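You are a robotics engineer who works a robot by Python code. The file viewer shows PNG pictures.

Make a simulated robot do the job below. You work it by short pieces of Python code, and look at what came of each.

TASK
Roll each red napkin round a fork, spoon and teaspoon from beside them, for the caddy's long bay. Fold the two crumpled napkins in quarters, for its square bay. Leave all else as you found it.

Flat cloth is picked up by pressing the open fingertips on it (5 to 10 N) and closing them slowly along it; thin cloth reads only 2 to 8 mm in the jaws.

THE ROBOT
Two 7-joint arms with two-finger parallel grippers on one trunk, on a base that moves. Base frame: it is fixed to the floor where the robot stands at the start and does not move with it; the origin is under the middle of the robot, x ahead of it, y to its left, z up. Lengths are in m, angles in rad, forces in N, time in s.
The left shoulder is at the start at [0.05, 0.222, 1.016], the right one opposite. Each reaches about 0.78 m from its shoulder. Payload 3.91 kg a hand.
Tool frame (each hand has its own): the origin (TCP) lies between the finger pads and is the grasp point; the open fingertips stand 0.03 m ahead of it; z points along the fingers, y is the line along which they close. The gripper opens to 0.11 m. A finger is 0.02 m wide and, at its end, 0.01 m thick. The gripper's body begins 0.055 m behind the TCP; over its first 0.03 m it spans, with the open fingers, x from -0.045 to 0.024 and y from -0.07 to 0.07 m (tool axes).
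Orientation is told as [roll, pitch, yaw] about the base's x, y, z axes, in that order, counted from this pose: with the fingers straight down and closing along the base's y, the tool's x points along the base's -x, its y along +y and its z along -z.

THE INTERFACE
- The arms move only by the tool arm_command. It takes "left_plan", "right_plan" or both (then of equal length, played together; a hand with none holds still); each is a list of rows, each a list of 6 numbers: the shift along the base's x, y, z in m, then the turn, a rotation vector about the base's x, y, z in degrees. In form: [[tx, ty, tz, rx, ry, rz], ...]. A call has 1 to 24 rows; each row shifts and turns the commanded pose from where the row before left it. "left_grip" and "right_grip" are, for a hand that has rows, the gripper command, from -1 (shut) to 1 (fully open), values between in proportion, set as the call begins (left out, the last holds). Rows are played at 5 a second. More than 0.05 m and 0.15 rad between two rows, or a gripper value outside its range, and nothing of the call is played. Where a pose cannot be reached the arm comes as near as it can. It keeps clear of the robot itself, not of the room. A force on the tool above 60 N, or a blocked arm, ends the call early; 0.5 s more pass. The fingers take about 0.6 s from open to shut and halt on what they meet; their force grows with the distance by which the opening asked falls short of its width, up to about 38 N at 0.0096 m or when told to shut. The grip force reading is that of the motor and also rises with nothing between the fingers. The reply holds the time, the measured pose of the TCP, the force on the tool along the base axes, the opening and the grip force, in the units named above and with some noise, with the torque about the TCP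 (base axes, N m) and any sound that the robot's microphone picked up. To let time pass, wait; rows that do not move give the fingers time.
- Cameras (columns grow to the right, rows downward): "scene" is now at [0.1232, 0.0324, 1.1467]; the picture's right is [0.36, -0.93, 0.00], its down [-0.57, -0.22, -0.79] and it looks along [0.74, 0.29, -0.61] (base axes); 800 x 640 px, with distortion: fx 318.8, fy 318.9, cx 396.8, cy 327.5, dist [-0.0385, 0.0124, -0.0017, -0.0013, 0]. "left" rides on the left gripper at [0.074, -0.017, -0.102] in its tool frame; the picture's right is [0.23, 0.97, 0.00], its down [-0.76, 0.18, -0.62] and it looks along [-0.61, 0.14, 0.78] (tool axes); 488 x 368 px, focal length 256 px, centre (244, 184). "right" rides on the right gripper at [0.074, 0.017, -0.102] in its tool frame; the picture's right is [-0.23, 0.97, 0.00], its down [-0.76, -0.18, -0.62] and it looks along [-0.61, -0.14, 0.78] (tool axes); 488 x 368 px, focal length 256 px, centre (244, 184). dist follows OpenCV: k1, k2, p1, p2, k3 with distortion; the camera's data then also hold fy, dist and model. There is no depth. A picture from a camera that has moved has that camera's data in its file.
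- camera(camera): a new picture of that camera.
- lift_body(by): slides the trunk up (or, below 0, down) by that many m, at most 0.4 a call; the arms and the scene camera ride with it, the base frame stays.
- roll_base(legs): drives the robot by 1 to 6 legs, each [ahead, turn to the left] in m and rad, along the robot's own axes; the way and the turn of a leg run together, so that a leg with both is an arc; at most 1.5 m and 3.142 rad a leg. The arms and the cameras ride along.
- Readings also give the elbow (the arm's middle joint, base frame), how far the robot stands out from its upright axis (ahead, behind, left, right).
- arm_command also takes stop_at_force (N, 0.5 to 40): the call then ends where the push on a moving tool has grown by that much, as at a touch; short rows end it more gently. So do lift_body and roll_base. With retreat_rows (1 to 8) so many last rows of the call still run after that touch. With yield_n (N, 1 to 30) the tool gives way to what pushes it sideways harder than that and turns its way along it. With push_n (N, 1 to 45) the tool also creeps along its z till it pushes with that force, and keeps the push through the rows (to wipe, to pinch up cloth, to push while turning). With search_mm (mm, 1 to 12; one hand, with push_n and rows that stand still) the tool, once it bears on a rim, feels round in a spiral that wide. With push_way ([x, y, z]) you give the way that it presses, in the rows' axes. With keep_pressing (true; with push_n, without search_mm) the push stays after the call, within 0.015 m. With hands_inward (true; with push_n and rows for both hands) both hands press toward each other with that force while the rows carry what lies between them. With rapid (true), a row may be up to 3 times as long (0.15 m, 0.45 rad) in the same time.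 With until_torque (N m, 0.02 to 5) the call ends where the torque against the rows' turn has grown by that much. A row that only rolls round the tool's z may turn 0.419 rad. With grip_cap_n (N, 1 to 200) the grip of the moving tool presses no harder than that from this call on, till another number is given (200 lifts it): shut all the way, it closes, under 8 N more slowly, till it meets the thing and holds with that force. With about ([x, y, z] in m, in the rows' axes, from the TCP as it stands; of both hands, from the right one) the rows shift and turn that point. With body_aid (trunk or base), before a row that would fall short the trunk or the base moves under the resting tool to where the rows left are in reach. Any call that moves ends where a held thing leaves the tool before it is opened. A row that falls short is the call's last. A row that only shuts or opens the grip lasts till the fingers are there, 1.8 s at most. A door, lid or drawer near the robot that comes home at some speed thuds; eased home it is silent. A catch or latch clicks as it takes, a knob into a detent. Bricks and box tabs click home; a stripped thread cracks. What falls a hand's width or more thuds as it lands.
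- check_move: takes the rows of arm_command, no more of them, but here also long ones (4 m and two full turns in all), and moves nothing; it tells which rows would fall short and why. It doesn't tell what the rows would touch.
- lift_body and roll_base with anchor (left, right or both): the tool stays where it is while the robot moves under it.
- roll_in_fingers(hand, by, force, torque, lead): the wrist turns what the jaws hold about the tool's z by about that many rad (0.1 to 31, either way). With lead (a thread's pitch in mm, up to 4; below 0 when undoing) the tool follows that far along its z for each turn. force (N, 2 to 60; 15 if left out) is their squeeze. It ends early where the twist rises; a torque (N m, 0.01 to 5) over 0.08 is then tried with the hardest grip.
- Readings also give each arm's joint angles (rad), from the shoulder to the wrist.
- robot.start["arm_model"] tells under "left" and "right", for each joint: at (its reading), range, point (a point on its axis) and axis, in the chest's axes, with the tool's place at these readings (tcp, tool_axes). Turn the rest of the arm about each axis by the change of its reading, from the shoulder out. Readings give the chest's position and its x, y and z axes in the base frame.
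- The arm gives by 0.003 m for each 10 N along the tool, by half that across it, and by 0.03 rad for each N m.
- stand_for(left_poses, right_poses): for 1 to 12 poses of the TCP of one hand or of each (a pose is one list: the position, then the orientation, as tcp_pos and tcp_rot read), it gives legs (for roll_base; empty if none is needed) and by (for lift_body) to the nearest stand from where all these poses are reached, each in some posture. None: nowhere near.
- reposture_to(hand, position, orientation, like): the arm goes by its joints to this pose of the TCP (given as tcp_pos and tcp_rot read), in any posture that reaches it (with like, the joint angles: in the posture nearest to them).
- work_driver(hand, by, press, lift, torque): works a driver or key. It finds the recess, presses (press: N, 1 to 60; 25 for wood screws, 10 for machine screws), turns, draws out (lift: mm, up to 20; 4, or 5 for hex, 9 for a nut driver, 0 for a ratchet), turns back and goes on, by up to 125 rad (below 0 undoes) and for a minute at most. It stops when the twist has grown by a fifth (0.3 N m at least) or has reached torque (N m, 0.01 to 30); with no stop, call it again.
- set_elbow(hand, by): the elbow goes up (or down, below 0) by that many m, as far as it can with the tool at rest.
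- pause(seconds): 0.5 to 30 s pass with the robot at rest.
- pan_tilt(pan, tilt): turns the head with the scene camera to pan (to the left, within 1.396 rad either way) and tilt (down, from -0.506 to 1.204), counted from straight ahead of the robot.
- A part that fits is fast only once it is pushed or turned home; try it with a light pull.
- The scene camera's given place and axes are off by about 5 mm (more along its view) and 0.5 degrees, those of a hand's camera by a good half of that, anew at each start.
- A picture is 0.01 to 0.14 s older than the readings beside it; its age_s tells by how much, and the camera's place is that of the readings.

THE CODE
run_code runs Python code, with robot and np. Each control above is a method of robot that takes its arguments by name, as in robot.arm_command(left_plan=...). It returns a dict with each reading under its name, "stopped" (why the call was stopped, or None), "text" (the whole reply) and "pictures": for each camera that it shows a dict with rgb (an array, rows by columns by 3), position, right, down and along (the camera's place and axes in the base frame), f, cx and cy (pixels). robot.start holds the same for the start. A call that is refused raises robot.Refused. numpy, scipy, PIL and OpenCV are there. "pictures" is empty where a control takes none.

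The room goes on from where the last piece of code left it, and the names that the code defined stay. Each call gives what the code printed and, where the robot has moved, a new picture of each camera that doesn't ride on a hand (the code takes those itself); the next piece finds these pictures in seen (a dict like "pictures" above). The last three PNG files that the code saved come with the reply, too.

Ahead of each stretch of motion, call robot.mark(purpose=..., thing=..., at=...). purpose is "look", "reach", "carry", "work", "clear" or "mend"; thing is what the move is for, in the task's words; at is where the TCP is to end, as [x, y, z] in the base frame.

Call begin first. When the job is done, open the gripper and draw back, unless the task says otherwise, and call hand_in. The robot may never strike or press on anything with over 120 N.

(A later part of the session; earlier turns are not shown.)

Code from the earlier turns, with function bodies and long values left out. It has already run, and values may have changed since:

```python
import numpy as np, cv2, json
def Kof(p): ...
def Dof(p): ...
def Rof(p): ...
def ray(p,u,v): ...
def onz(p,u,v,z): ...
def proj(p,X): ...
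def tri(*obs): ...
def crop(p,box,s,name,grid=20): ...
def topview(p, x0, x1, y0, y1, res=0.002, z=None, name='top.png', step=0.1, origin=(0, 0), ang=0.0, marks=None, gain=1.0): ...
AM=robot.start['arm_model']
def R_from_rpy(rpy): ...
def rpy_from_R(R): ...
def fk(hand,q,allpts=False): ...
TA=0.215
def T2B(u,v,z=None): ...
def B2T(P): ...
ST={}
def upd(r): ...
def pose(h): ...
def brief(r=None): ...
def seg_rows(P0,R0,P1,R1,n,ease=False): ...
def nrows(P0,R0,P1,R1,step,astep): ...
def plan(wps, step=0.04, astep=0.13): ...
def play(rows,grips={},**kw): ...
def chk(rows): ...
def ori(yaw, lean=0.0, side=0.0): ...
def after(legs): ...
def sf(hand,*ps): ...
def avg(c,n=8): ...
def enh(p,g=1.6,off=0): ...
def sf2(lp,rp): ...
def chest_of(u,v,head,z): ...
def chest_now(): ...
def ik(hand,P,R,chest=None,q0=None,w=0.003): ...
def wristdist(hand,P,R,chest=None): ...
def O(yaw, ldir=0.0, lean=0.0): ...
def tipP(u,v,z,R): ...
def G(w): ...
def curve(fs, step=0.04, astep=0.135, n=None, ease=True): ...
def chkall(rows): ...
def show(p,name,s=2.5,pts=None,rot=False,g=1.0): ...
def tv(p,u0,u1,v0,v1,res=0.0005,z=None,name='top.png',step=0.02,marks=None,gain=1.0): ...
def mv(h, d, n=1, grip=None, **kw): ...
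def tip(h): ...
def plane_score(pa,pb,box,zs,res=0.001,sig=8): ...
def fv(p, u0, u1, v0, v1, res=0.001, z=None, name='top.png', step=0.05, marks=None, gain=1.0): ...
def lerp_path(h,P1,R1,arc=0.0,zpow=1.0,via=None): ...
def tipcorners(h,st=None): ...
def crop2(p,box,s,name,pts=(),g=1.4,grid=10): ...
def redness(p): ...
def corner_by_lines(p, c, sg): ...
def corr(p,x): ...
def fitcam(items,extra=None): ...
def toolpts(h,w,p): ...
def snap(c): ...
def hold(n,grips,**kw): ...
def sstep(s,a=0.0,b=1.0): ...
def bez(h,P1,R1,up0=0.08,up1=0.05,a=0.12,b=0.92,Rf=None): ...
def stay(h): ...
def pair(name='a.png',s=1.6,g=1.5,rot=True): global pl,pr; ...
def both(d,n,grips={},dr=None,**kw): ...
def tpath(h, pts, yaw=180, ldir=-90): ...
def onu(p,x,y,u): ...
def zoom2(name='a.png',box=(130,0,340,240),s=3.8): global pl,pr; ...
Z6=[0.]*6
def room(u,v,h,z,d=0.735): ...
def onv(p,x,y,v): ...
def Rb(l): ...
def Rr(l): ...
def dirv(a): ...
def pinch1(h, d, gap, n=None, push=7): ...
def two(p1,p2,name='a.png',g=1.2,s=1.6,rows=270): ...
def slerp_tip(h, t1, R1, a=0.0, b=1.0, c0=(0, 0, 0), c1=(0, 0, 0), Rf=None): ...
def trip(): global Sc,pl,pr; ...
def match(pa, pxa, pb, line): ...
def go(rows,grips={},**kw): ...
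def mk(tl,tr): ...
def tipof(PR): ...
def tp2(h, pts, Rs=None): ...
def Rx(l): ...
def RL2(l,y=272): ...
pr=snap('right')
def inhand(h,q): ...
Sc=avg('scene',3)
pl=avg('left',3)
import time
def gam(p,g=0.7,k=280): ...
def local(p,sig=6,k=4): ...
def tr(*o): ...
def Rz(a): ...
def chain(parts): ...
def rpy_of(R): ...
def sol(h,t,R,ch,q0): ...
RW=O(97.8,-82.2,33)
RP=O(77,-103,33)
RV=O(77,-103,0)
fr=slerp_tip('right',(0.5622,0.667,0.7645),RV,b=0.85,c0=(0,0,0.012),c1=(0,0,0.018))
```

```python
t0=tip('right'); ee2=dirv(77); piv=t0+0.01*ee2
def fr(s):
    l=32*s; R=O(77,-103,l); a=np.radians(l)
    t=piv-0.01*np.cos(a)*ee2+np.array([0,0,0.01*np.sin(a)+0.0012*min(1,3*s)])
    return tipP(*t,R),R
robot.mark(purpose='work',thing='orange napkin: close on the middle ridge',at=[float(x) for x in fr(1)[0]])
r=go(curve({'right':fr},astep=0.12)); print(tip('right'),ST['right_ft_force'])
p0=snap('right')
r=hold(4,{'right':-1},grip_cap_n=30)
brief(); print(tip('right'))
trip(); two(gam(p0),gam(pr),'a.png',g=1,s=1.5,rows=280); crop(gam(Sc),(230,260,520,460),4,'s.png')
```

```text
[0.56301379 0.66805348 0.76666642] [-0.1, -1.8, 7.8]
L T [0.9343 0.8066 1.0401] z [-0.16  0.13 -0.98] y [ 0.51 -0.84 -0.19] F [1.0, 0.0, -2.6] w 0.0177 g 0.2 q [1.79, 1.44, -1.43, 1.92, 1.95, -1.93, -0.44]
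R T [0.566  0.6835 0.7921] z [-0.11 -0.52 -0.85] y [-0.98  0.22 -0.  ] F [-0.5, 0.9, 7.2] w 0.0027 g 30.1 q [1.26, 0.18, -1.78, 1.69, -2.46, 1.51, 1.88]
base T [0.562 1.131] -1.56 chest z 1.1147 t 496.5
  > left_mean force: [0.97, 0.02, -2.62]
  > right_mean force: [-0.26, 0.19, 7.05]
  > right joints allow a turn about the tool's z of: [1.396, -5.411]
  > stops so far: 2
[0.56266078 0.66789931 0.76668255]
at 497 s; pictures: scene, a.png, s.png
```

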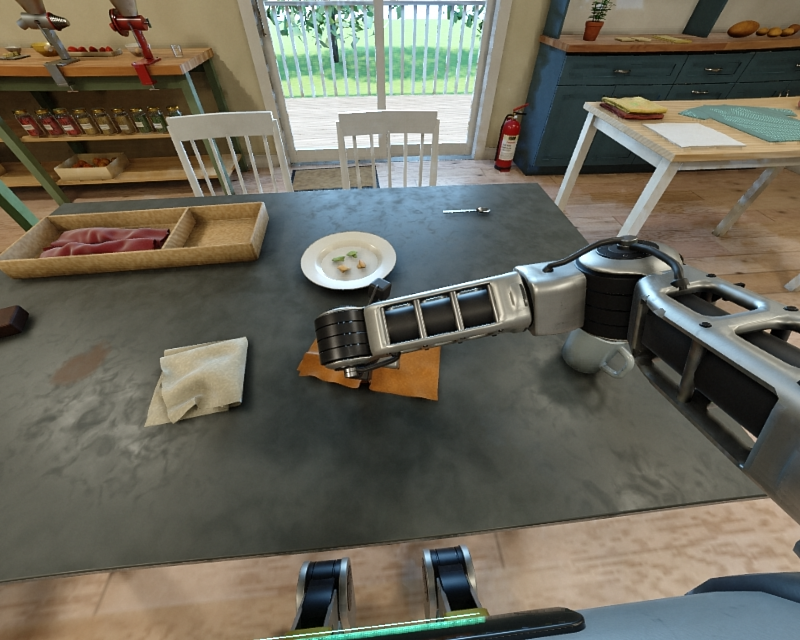

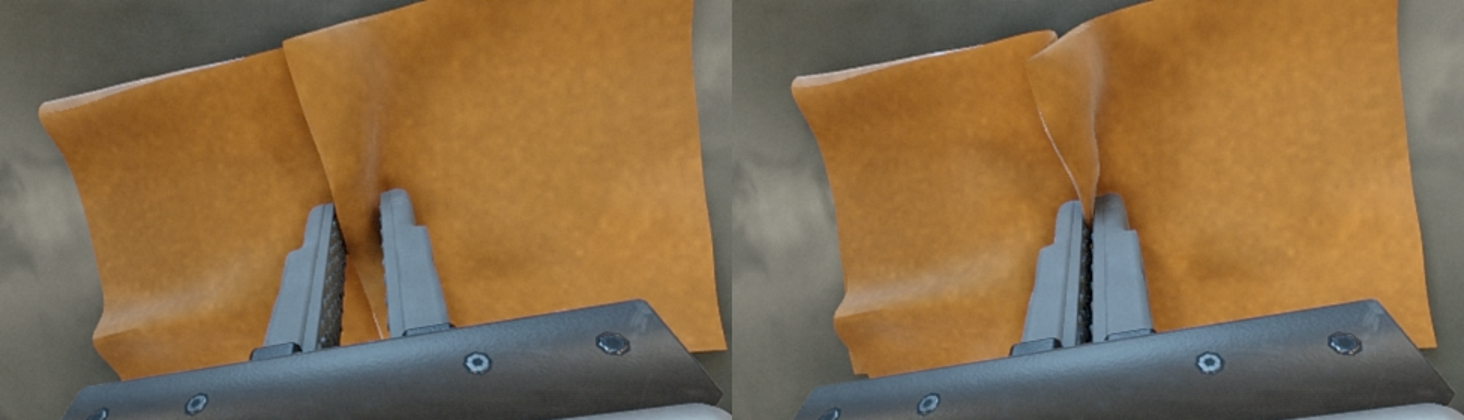

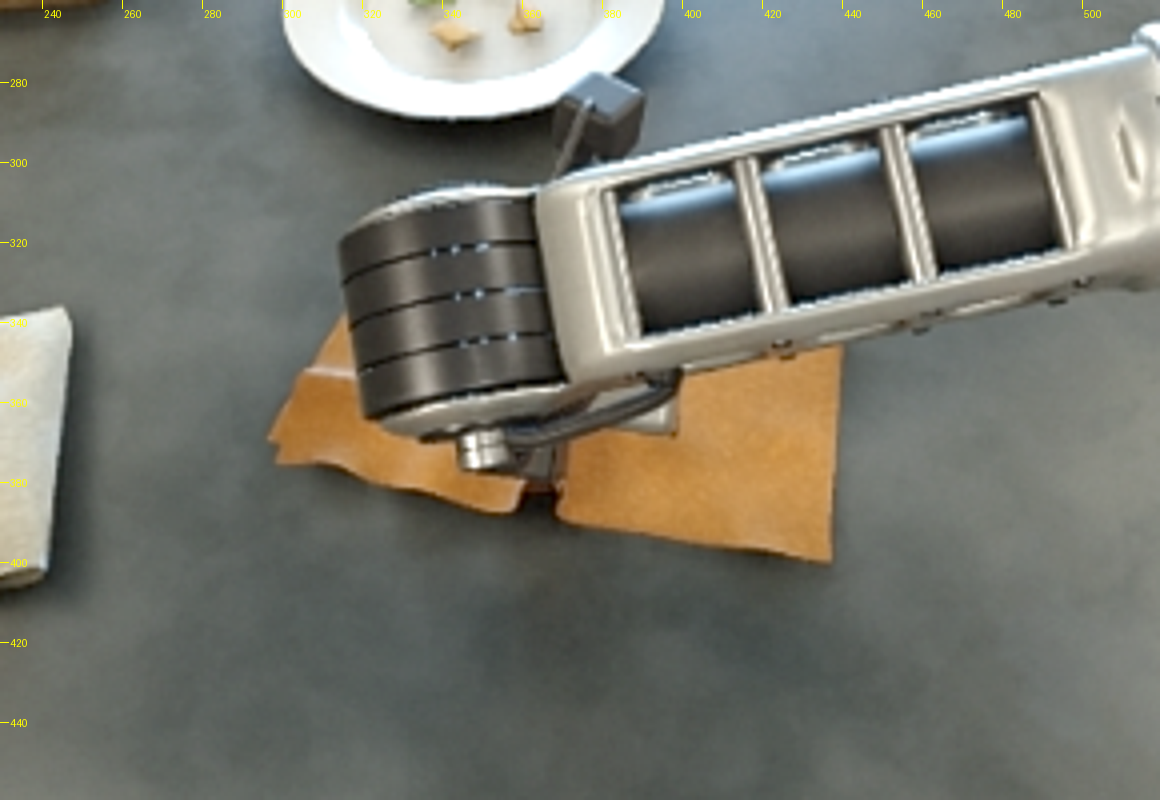

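```python
t0=tip('right'); RC=Rr(32)
robot.mark(purpose='work',thing='orange napkin: lift the middle so the halves close',at=[float(x) for x in tipP(0.66,0.57,1.0,RC)])
Rn=pose('right')[1]
fr=tp2('right',[t0+np.array([0,0,0.06]),t0+np.array([0.002,-0.002,0.125]),t0+np.array([0.03,-0.03,0.19]),(0.66,0.57,1.0)],[Rn,Rn,O(82,-98,32),RC])
rows=curve({'right':fr},step=0.02); print(len(rows['right']))
r=go(rows,{'right':-1},grip_cap_n=200)
brief(); time.sleep(1.5)
trip(); two(gam(pl),gam(pr),'a.png',g=1,s=1.5,rows=300); crop(gam(Sc),(200,130,420,340),5,'s.png')
```

```text
17
L T [0.9343 0.8062 1.0399] z [-0.16  0.13 -0.98] y [ 0.51 -0.84 -0.19] F [0.7, -0.7, -1.4] w 0.0177 g 0.1 q [1.79, 1.44, -1.43, 1.92, 1.95, -1.93, -0.44]
R T [0.6592 0.5867 1.0222] z [ 0.01 -0.52 -0.85] y [-1.   -0.04  0.01] F [0.4, 0.3, -0.3] w 0.0027 g 30.4 q [1.66, -0.09, -1.44, 1.18, -2.06, 1.53, 1.22]
base T [0.562 1.131] -1.56 chest z 1.1146 t 500.3
  > right joints allow a turn about the tool's z of: [2.094, -4.189]
  > stops so far: 2
at 501 s; pictures: scene, a.png, s.png
```

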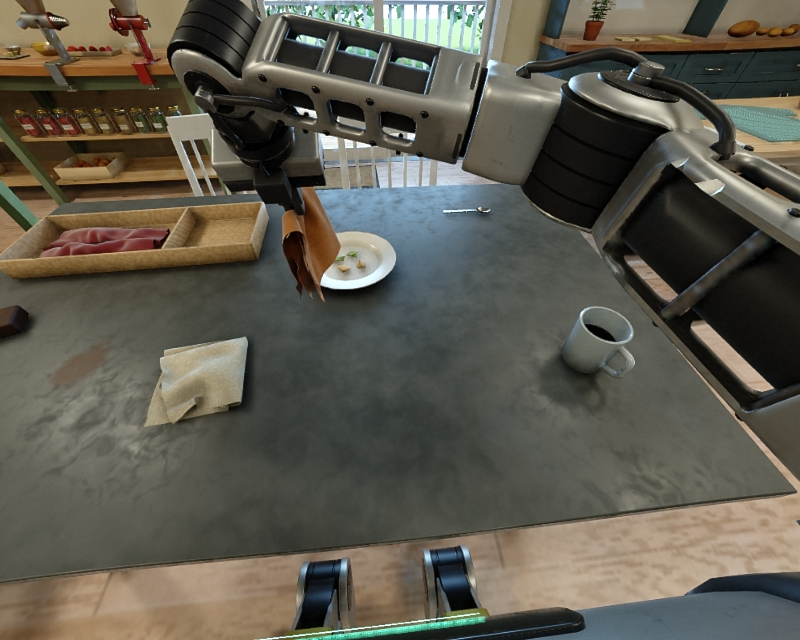

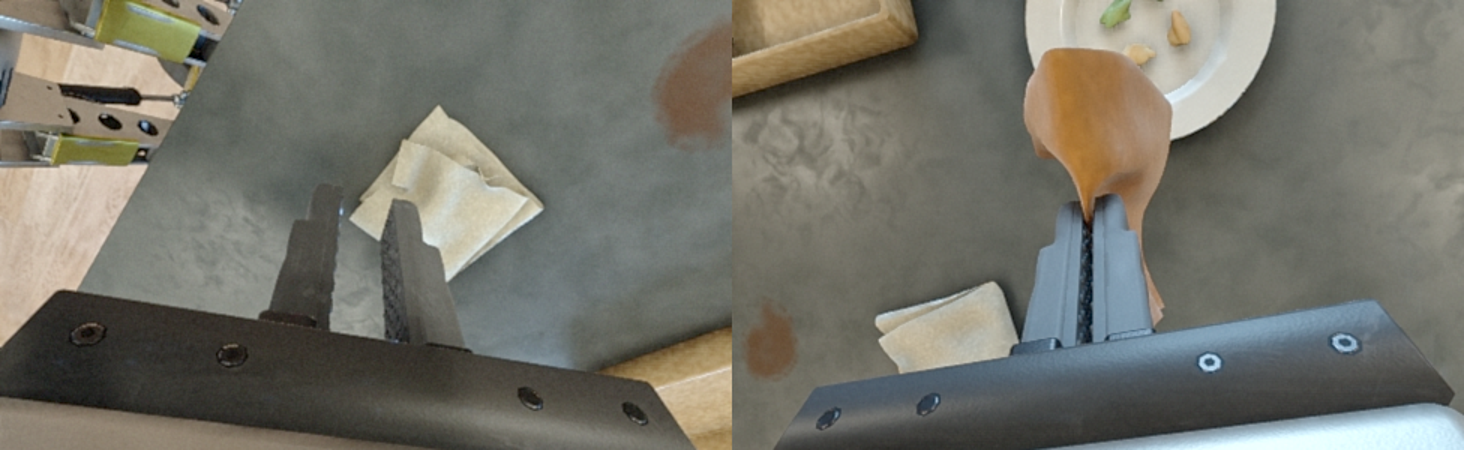

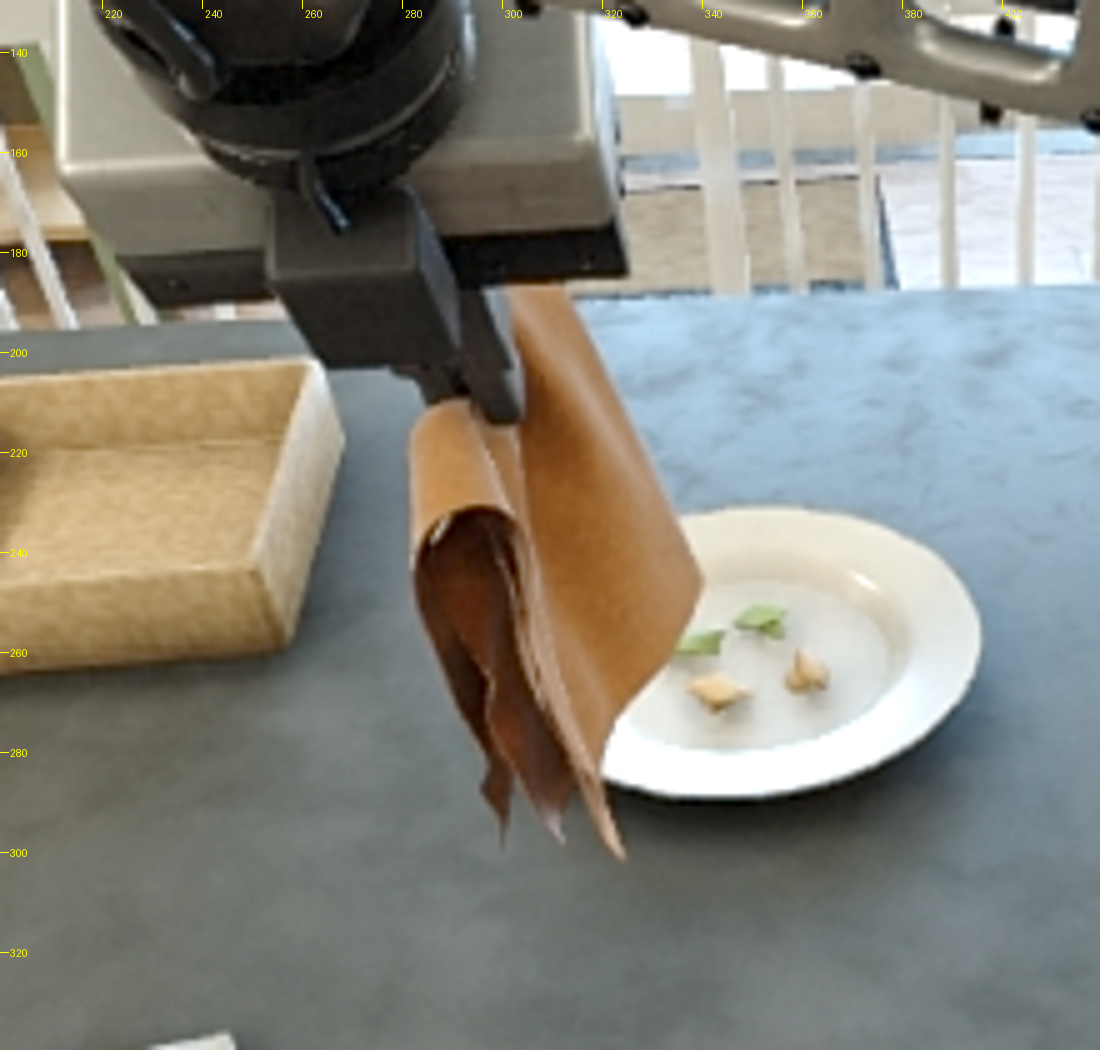

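```python
def path_of(legs,n=6):
    out=[]; done=[]
    for d,t in legs:
        for k in range(1,n+1): out.append(after(done+[[d*k/n,t*k/n]]))
        done.append([d,t])
    return out
p1,h1=after([[-0.15,0.6]]); rad=(p1[1]-1.172)/(1-np.cos(h1)); legs=[[-0.15,0.6],[-rad*h1,-h1],[0.14,0]]
print(legs,after(legs))
P,R=pose('right'); q=np.array(ST['right_joint angles'])
for b,hd in path_of(legs,5):
    ch=chest_of(b[0],b[1],hd,1.114); q,e=ik('right',P,R,ch,q); _,_,pts,_=fk('right',q,True)
    print(b,hd,round(e,4),q.round(2),round(wristdist('right',P,R,ch),3),B2T(ch[0]+ch[1]@pts[3]).round(2))
```

```text
[[-0.15, 0.6], [np.float64(0.22509847323422283), 0.96], [0.14, 0]] (array([0.849, 1.172]), -0.0)
[0.56  1.161] -1.44 0.0 [ 1.65  0.05 -1.45  1.18 -2.06  1.53  1.2 ] 0.508 [0.39 0.79 1.14]
[0.554 1.191] -1.32 0.0 [ 1.65  0.18 -1.45  1.18 -2.07  1.53  1.18] 0.509 [0.39 0.79 1.14]
[0.545 1.219] -1.2 0.0 [ 1.65  0.31 -1.45  1.17 -2.07  1.53  1.17] 0.51 [0.39 0.8  1.14]
[0.532 1.247] -1.08 0.0 [ 1.64  0.43 -1.45  1.15 -2.08  1.52  1.14] 0.513 [0.4  0.8  1.14]
[0.517 1.272] -0.96 0.0 [ 1.64  0.55 -1.45  1.14 -2.08  1.51  1.12] 0.515 [0.4  0.81 1.14]
[0.546 1.238] -0.768 0.0 [ 1.64  1.03 -1.43  1.63 -2.06  1.64  1.3 ] 0.43 [0.38 0.75 1.13]
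[0.581 1.21 ] -0.576 0.0 [ 1.65  1.49 -1.41  1.98 -2.02  1.7   1.36] 0.354 [0.38 0.73 1.12]
[0.621 1.189] -0.384 0.0 [ 1.7   1.99 -1.39  2.22 -1.98  1.72  1.28] 0.296 [0.38 0.74 1.1 ]
[0.664 1.176] -0.192 0.0 [ 1.77  2.5  -1.32  2.31 -1.94  1.7   1.03] 0.272 [0.42 0.8  1.07]
[0.709 1.172] -0.0 0.0735 [ 1.96  2.54 -1.18  2.   -2.06  1.98  0.69] 0.292 [0.54 0.77 1.03]
[0.737 1.172] -0.0 0.088 [ 2.04  2.54 -1.12  1.89 -2.14  1.98  0.5 ] 0.303 [0.57 0.77 1.01]
[0.765 1.172] -0.0 0.0836 [ 2.9   2.54 -0.91  2.09 -2.83  1.98 -0.4 ] 0.316 [0.75 0.77 0.89]
[0.793 1.172] -0.0 0.0785 [ 2.87  2.54 -0.82  2.05 -2.83  1.98 -0.47] 0.331 [0.77 0.77 0.89]
[0.821 1.172] -0.0 0.0731 [ 2.81  2.54 -0.74  2.01 -2.83  1.98 -0.52] 0.347 [0.78 0.77 0.89]
[0.849 1.172] -0.0 0.0675 [ 2.75  2.54 -0.67  1.95 -2.83  1.98 -0.57] 0.365 [0.79 0.77 0.9 ]
at 501 s; pictures: none, as the robot has not moved
```

```python
robot.mark(purpose='carry',thing='folded orange napkin to the square bay',at=[float(x) for x in tipP(0.80,0.37,1.0,RC)])
r=upd(robot.roll_base(legs=[[-0.15,0.6],[float(-rad*h1*0.5),float(-h1*0.5)]],anchor='right'))
brief(); print(tip('right'))
fr=slerp_tip('right',(0.80,0.375,1.0),Rr(34))
rows=curve({'right':fr},step=0.035); print(wristdist('right',*fr(1)),chkall(rows))
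```

```text
L T [1.065  1.3642 1.04  ] z [-0.19 -0.08 -0.98] y [ 0.98  0.05 -0.19] F [-0.4, 2.5, -0.6] w 0.0177 g 0.1 q [1.77, 1.44, -1.4, 1.92, 1.94, -1.93, -0.44]
R T [0.6555 0.5865 1.0225] z [ 0.02 -0.52 -0.85] y [-1.   -0.04  0.  ] F [0.3, 2.4, -0.2] w 0.0027 g 30.6 q [1.57, 1.73, -1.32, 2.14, -1.98, 1.7, 1.36]
base T [0.602 1.196] -0.493 chest z 1.1146 t 510.5
  > stops so far: 2
[0.65609235 0.57082629 0.996956  ]
0.5446621719469154 every row is in reach
at 511 s; pictures: scene
```

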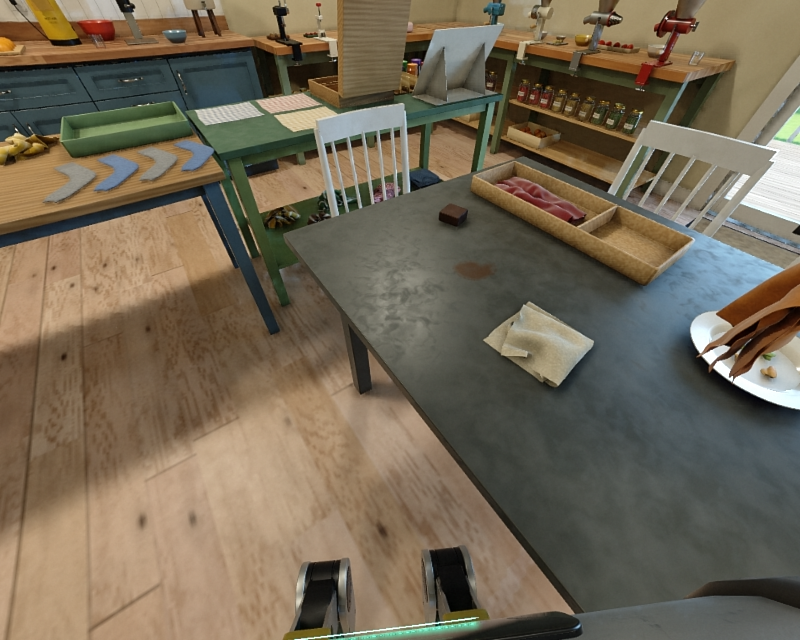

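```python
SW1=avg('scene',10); crop(gam(SW1,0.9,270),(465,285,615,400),7,'w.png',grid=10)
r=go(rows)
x,y,a=ST['robot x, y, heading']; b=B2T([x,y]); hd=a-TA; rad=(b[1]-1.172)/(1-np.cos(hd)); l1=[float(-rad*hd),float(-hd)]
b1,_=after([l1]); legs=[l1,[float(0.87-b1[0]),0.]]; print(legs,after(legs))
r=upd(robot.roll_base(legs=legs,anchor='right'))
brief(); print(tip('right'),B2T(ST['right_elbow']))
upd(robot.pan_tilt(pan=-1.2,tilt=0.7))
trip(); show(gam(pr),'a.png',2.2)
```

```text
[[0.0995705029135997, 0.493], [0.17200000000000004, 0.0]] (array([0.87 , 1.172]), -0.0)
L T [1.1957 1.5339 1.0402] z [-0.13 -0.16 -0.98] y [ 0.84  0.5  -0.19] F [-0.4, 2.4, 0.4] w 0.0177 g 0.2 q [1.75, 1.45, -1.39, 1.93, 1.94, -1.92, -0.44]
R T [0.7963 0.3917 1.0248] z [ 0.03 -0.56 -0.83] y [-1.   -0.05  0.  ] F [4.1, 1.8, -1.0] w 0.0027 g 29.9 q [1.66, 2.5, -1.32, 1.44, -1.92, 1.31, 0.42]
base T [0.868 1.169] -0.009 chest z 1.1176 t 521.8
  > stops so far: 2
[0.79714829 0.37500914 0.99990521] [0.68349946 0.75352603 1.103     ]
at 524 s; pictures: scene, w.png, a.png
```

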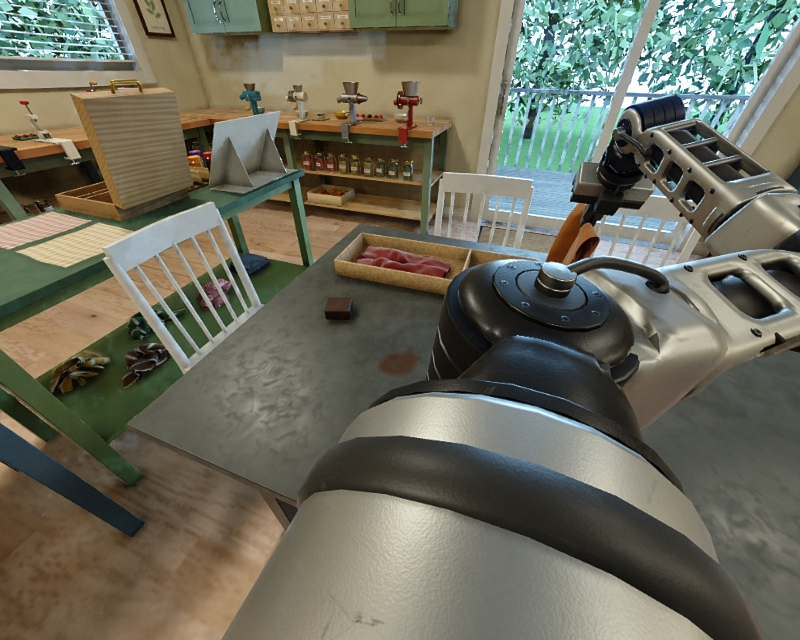

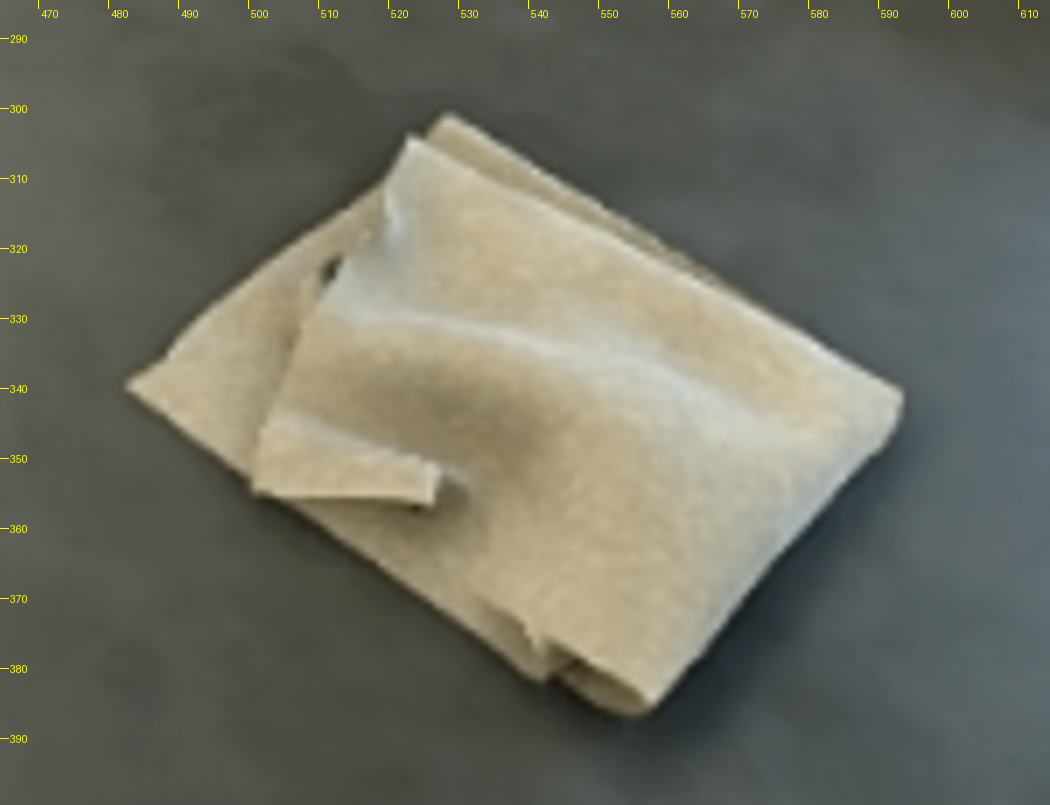

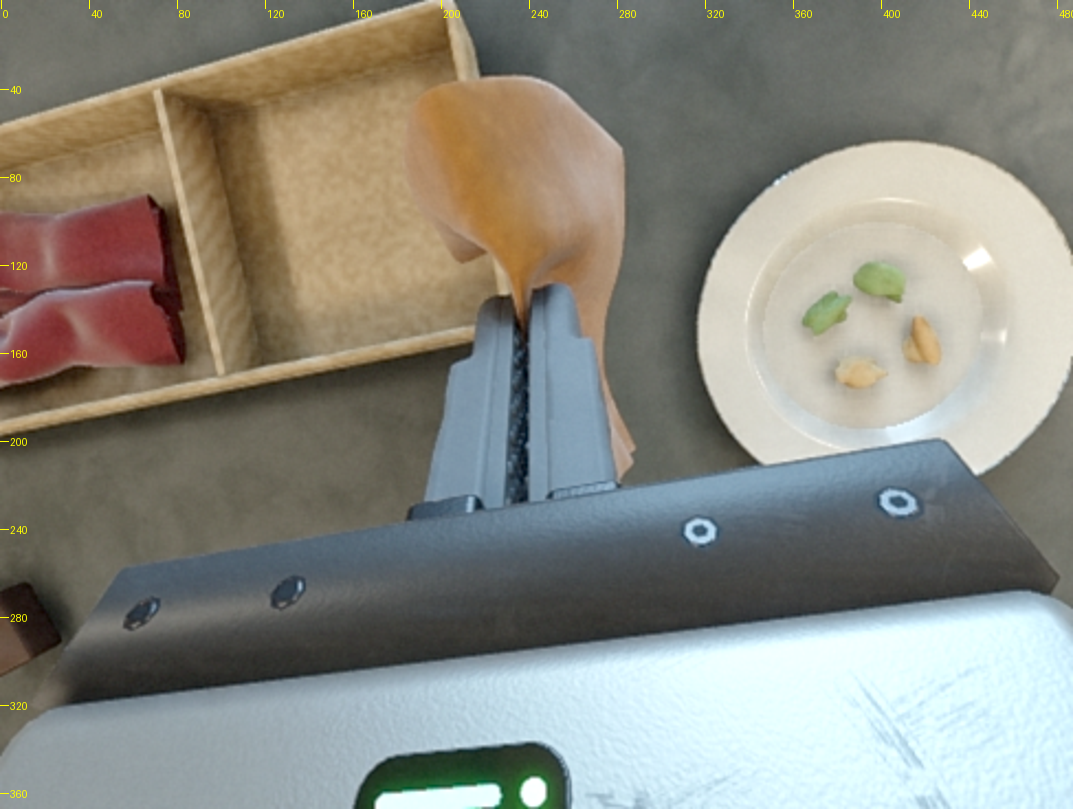

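```python
Ra=avg('right',8); Sa=avg('scene',10)
fv(gam(Ra),0.68,1.14,0.12,0.45,res=0.0004,z=0.808,name='top.png',marks=[(0.832,0.359),(0.841,0.165),(1.031,0.364),(1.04,0.176)])
crop(gam(Sa),(520,170,640,290),8,'s.png',grid=10)
for t in [(0.78,0.28,0.93),(0.9,0.277,0.87),(1.0,0.28,0.78)]:
    print(t,[round(wristdist('right',tipP(*t,Rr(l)),Rr(l)),3) for l in (30,33,36)])
```

```text
(0.78, 0.28, 0.93) [0.571, 0.562, 0.553]
(0.9, 0.277, 0.87) [0.561, 0.552, 0.543]
(1.0, 0.28, 0.78) [0.58, 0.572, 0.565]
at 524 s; pictures: top.png, s.png
```

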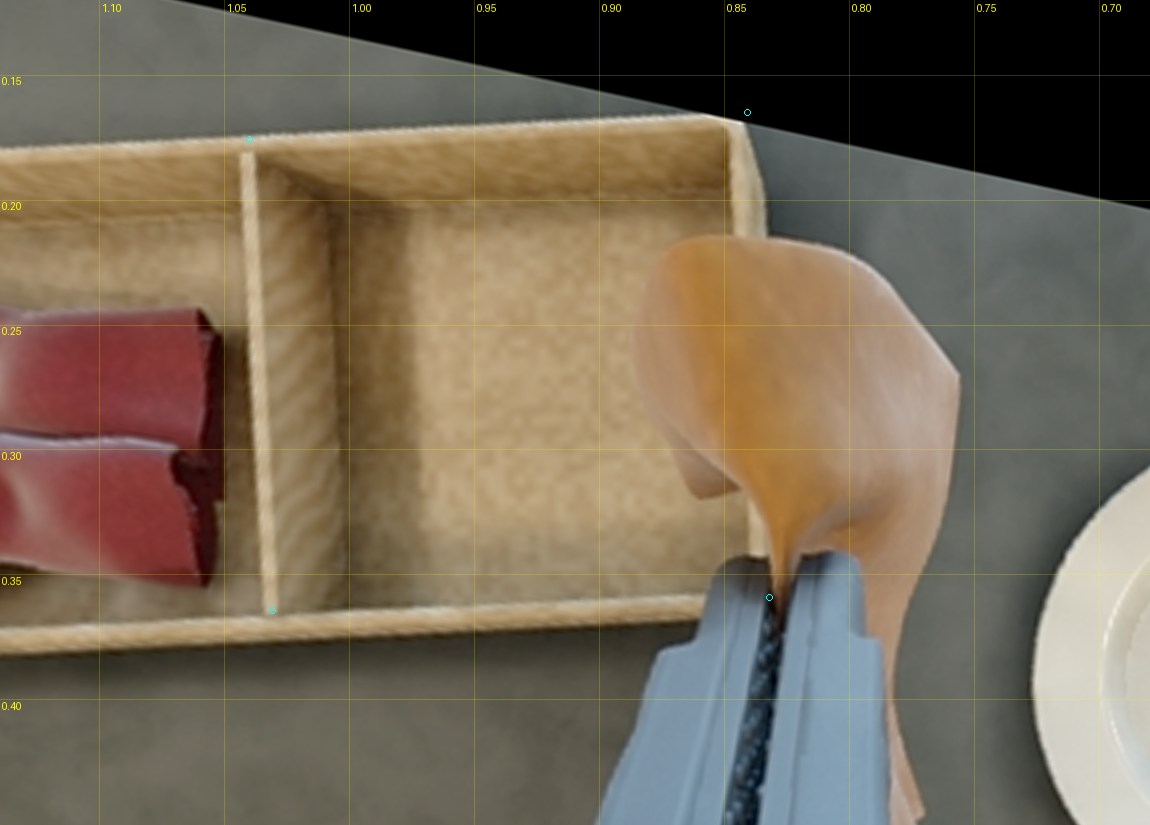

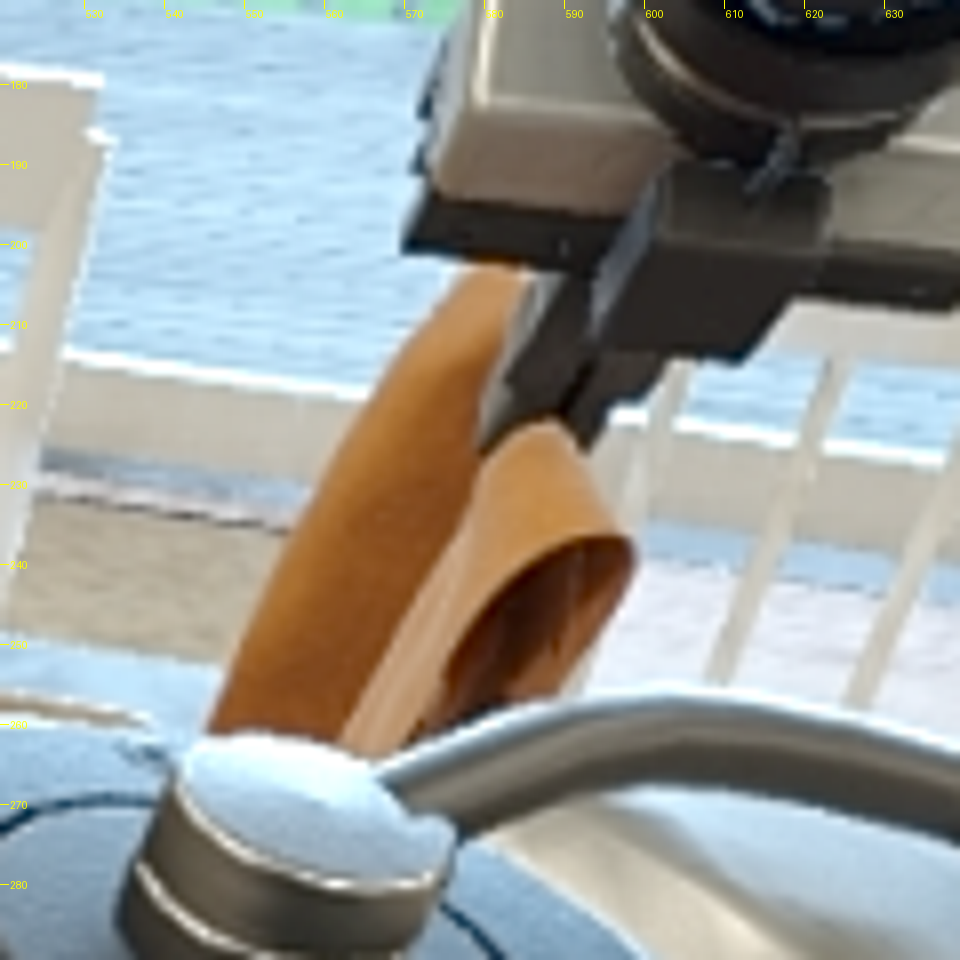

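```python
RB=Rr(33)
robot.mark(purpose='carry',thing='folded orange napkin into the square bay',at=[float(x) for x in tipP(0.988,0.275,0.784,RB)])
fr=slerp_tip('right',(0.772,0.268,0.902),RB,c0=(-0.02,-0.05,0),c1=(-0.004,0,0.04))
r=go(curve({'right':fr},step=0.025)); brief(); time.sleep(1)
Ra=avg('right',4); show(gam(Ra),'a.png',2.2)
```

```text
L T [1.1959 1.534  1.0401] z [-0.13 -0.16 -0.98] y [ 0.84  0.5  -0.19] F [-0.7, 2.1, -0.2] w 0.0177 g 0.1 q [1.74, 1.44, -1.36, 1.92, 1.95, -1.94, -0.43]
R T [0.7711 0.2841 0.927 ] z [ 0.02 -0.55 -0.84] y [-1.   -0.04 -0.  ] F [0.7, 1.6, -0.2] w 0.0027 g 30.0 q [1.81, 2.08, -1.51, 0.53, -1.84, 1.03, -0.04]
base T [0.868 1.169] -0.009 chest z 1.1111 t 525.5
  > right joints allow a turn about the tool's z of: [3.142, -2.967]
  > stops so far: 2
at 526 s; pictures: scene, a.png
```

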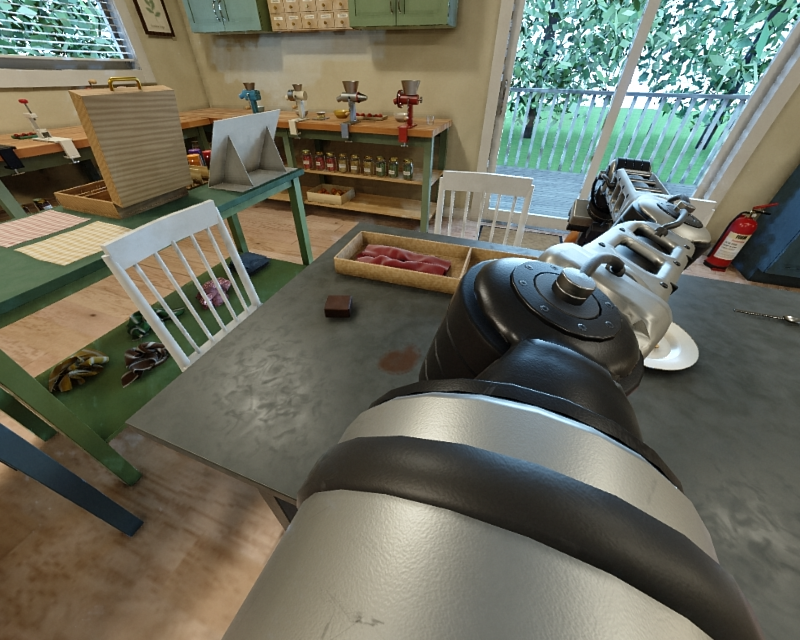

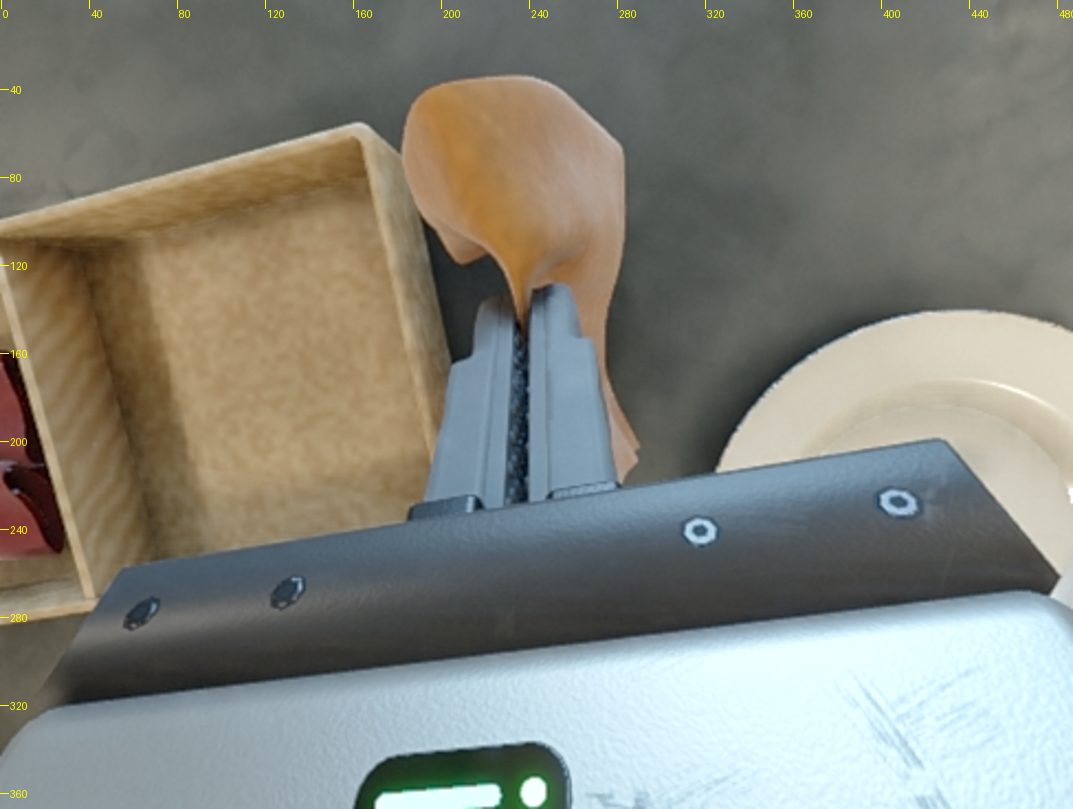

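```python
fr=tp2('right',[(0.83,0.269,0.870),(0.885,0.271,0.840),(0.93,0.273,0.818)],[RB]*3)
r=go(curve({'right':fr},step=0.02)); brief(); time.sleep(0.5)
Ra=avg('right',4); show(gam(Ra),'a.png',2.2)
```

```text
L T [1.1959 1.534  1.0401] z [-0.13 -0.16 -0.98] y [ 0.84  0.5  -0.19] F [-0.7, 2.2, -0.3] w 0.0177 g 0.0 q [1.74, 1.44, -1.36, 1.92, 1.95, -1.94, -0.43]
R T [0.9298 0.2896 0.8436] z [ 0.03 -0.55 -0.84] y [-1.   -0.05  0.  ] F [0.5, 0.5, 0.8] w 0.0027 g 30.2 q [2.14, 1.96, -2.12, 0.73, -1.94, 0.88, 0.45]
base T [0.868 1.169] -0.009 chest z 1.1111 t 528.8
  > right joints allow a turn about the tool's z of: [2.793, -3.491]
  > stops so far: 2
at 529 s; pictures: scene, a.png
```

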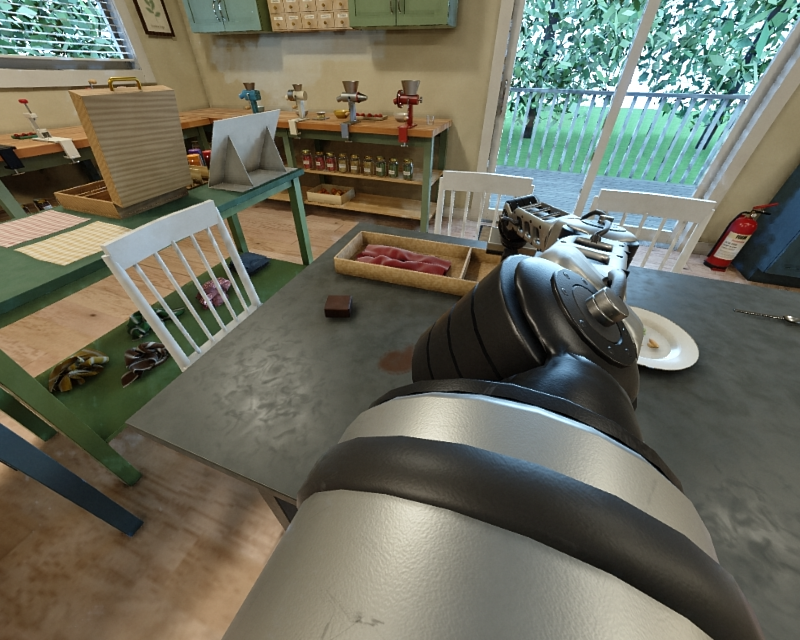

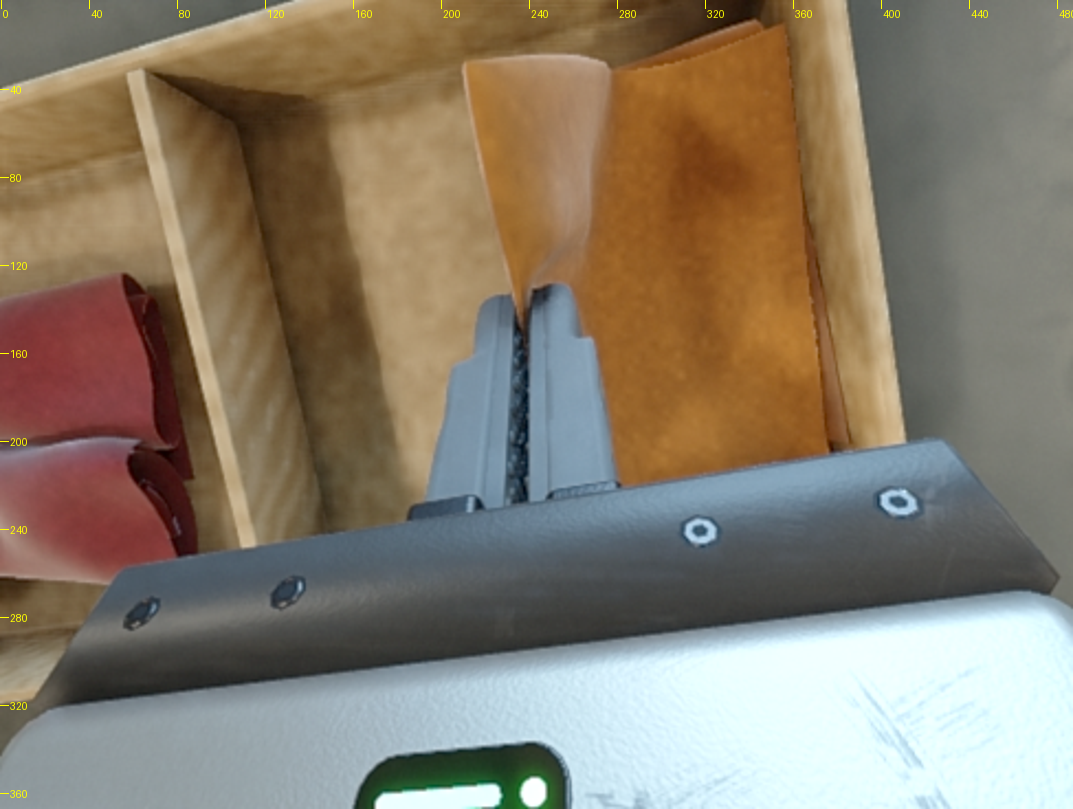

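```python
fv(gam(Ra),0.78,1.08,0.12,0.42,res=0.0003,z=0.768,name='top.png',step=0.02)
```

```text
at 529 s; pictures: top.png
```

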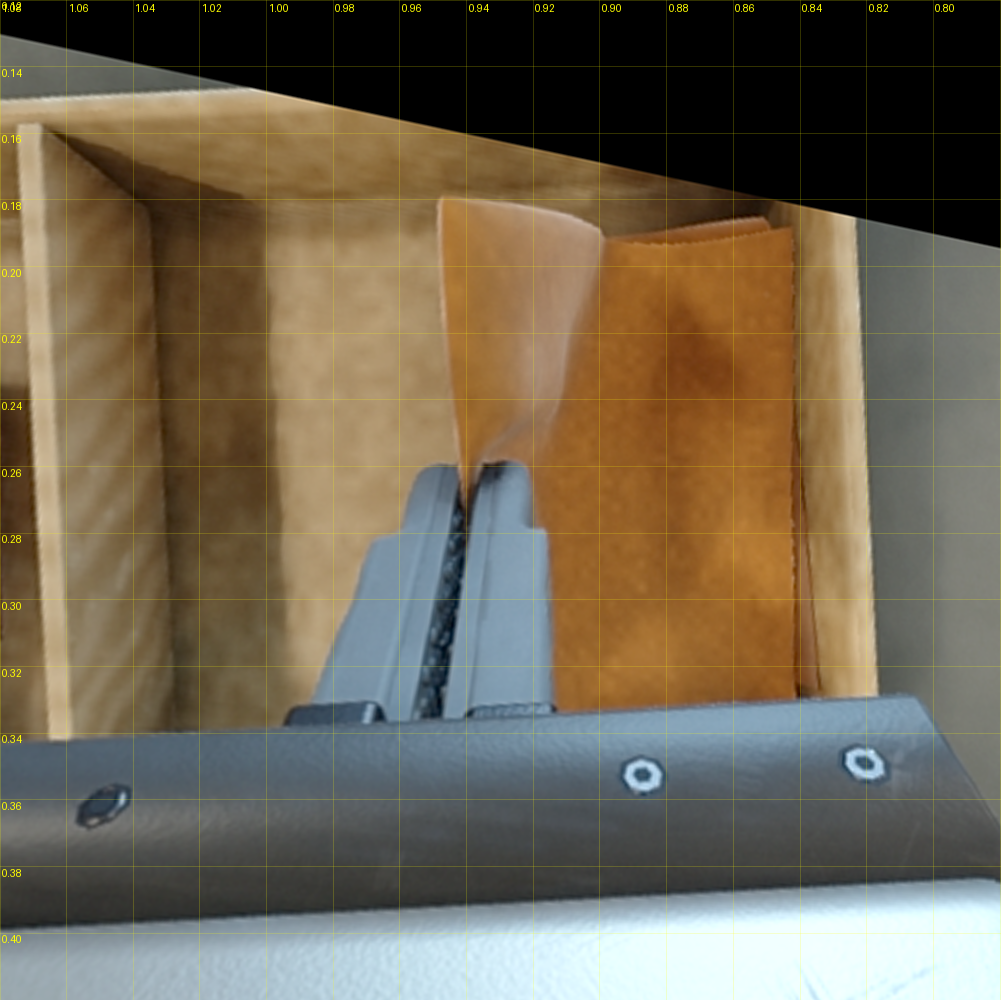

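```python
fr=tp2('right',[(0.965,0.275,0.798),(0.987,0.276,0.785)],[RB]*2)
r=go(curve({'right':fr},step=0.016)); brief(); print(tip('right'))
Ra=avg('right',4); show(gam(Ra),'a.png',2.2); fv(gam(Ra),0.80,1.10,0.12,0.42,res=0.0003,z=0.768,name='top.png',step=0.02)
```

```text
L T [1.1958 1.5341 1.0397] z [-0.13 -0.16 -0.98] y [ 0.84  0.5  -0.19] F [-0.5, 2.5, -0.3] w 0.0177 g 0.0 q [1.74, 1.44, -1.36, 1.92, 1.95, -1.94, -0.43]
R T [0.9857 0.2923 0.8096] z [ 0.03 -0.55 -0.84] y [-1.   -0.05  0.  ] F [-1.6, 0.7, 1.2] w 0.0027 g 30.1 q [2.59, 1.9, -2.53, 0.61, -2.05, 0.84, 0.52]
base T [0.868 1.169] -0.009 chest z 1.1109 t 530.4
  > right joints allow a turn about the tool's z of: [2.618, -3.491]
  > stops so far: 2
[0.9864293  0.27596911 0.7844734 ]
at 530 s; pictures: scene, a.png, top.png
```

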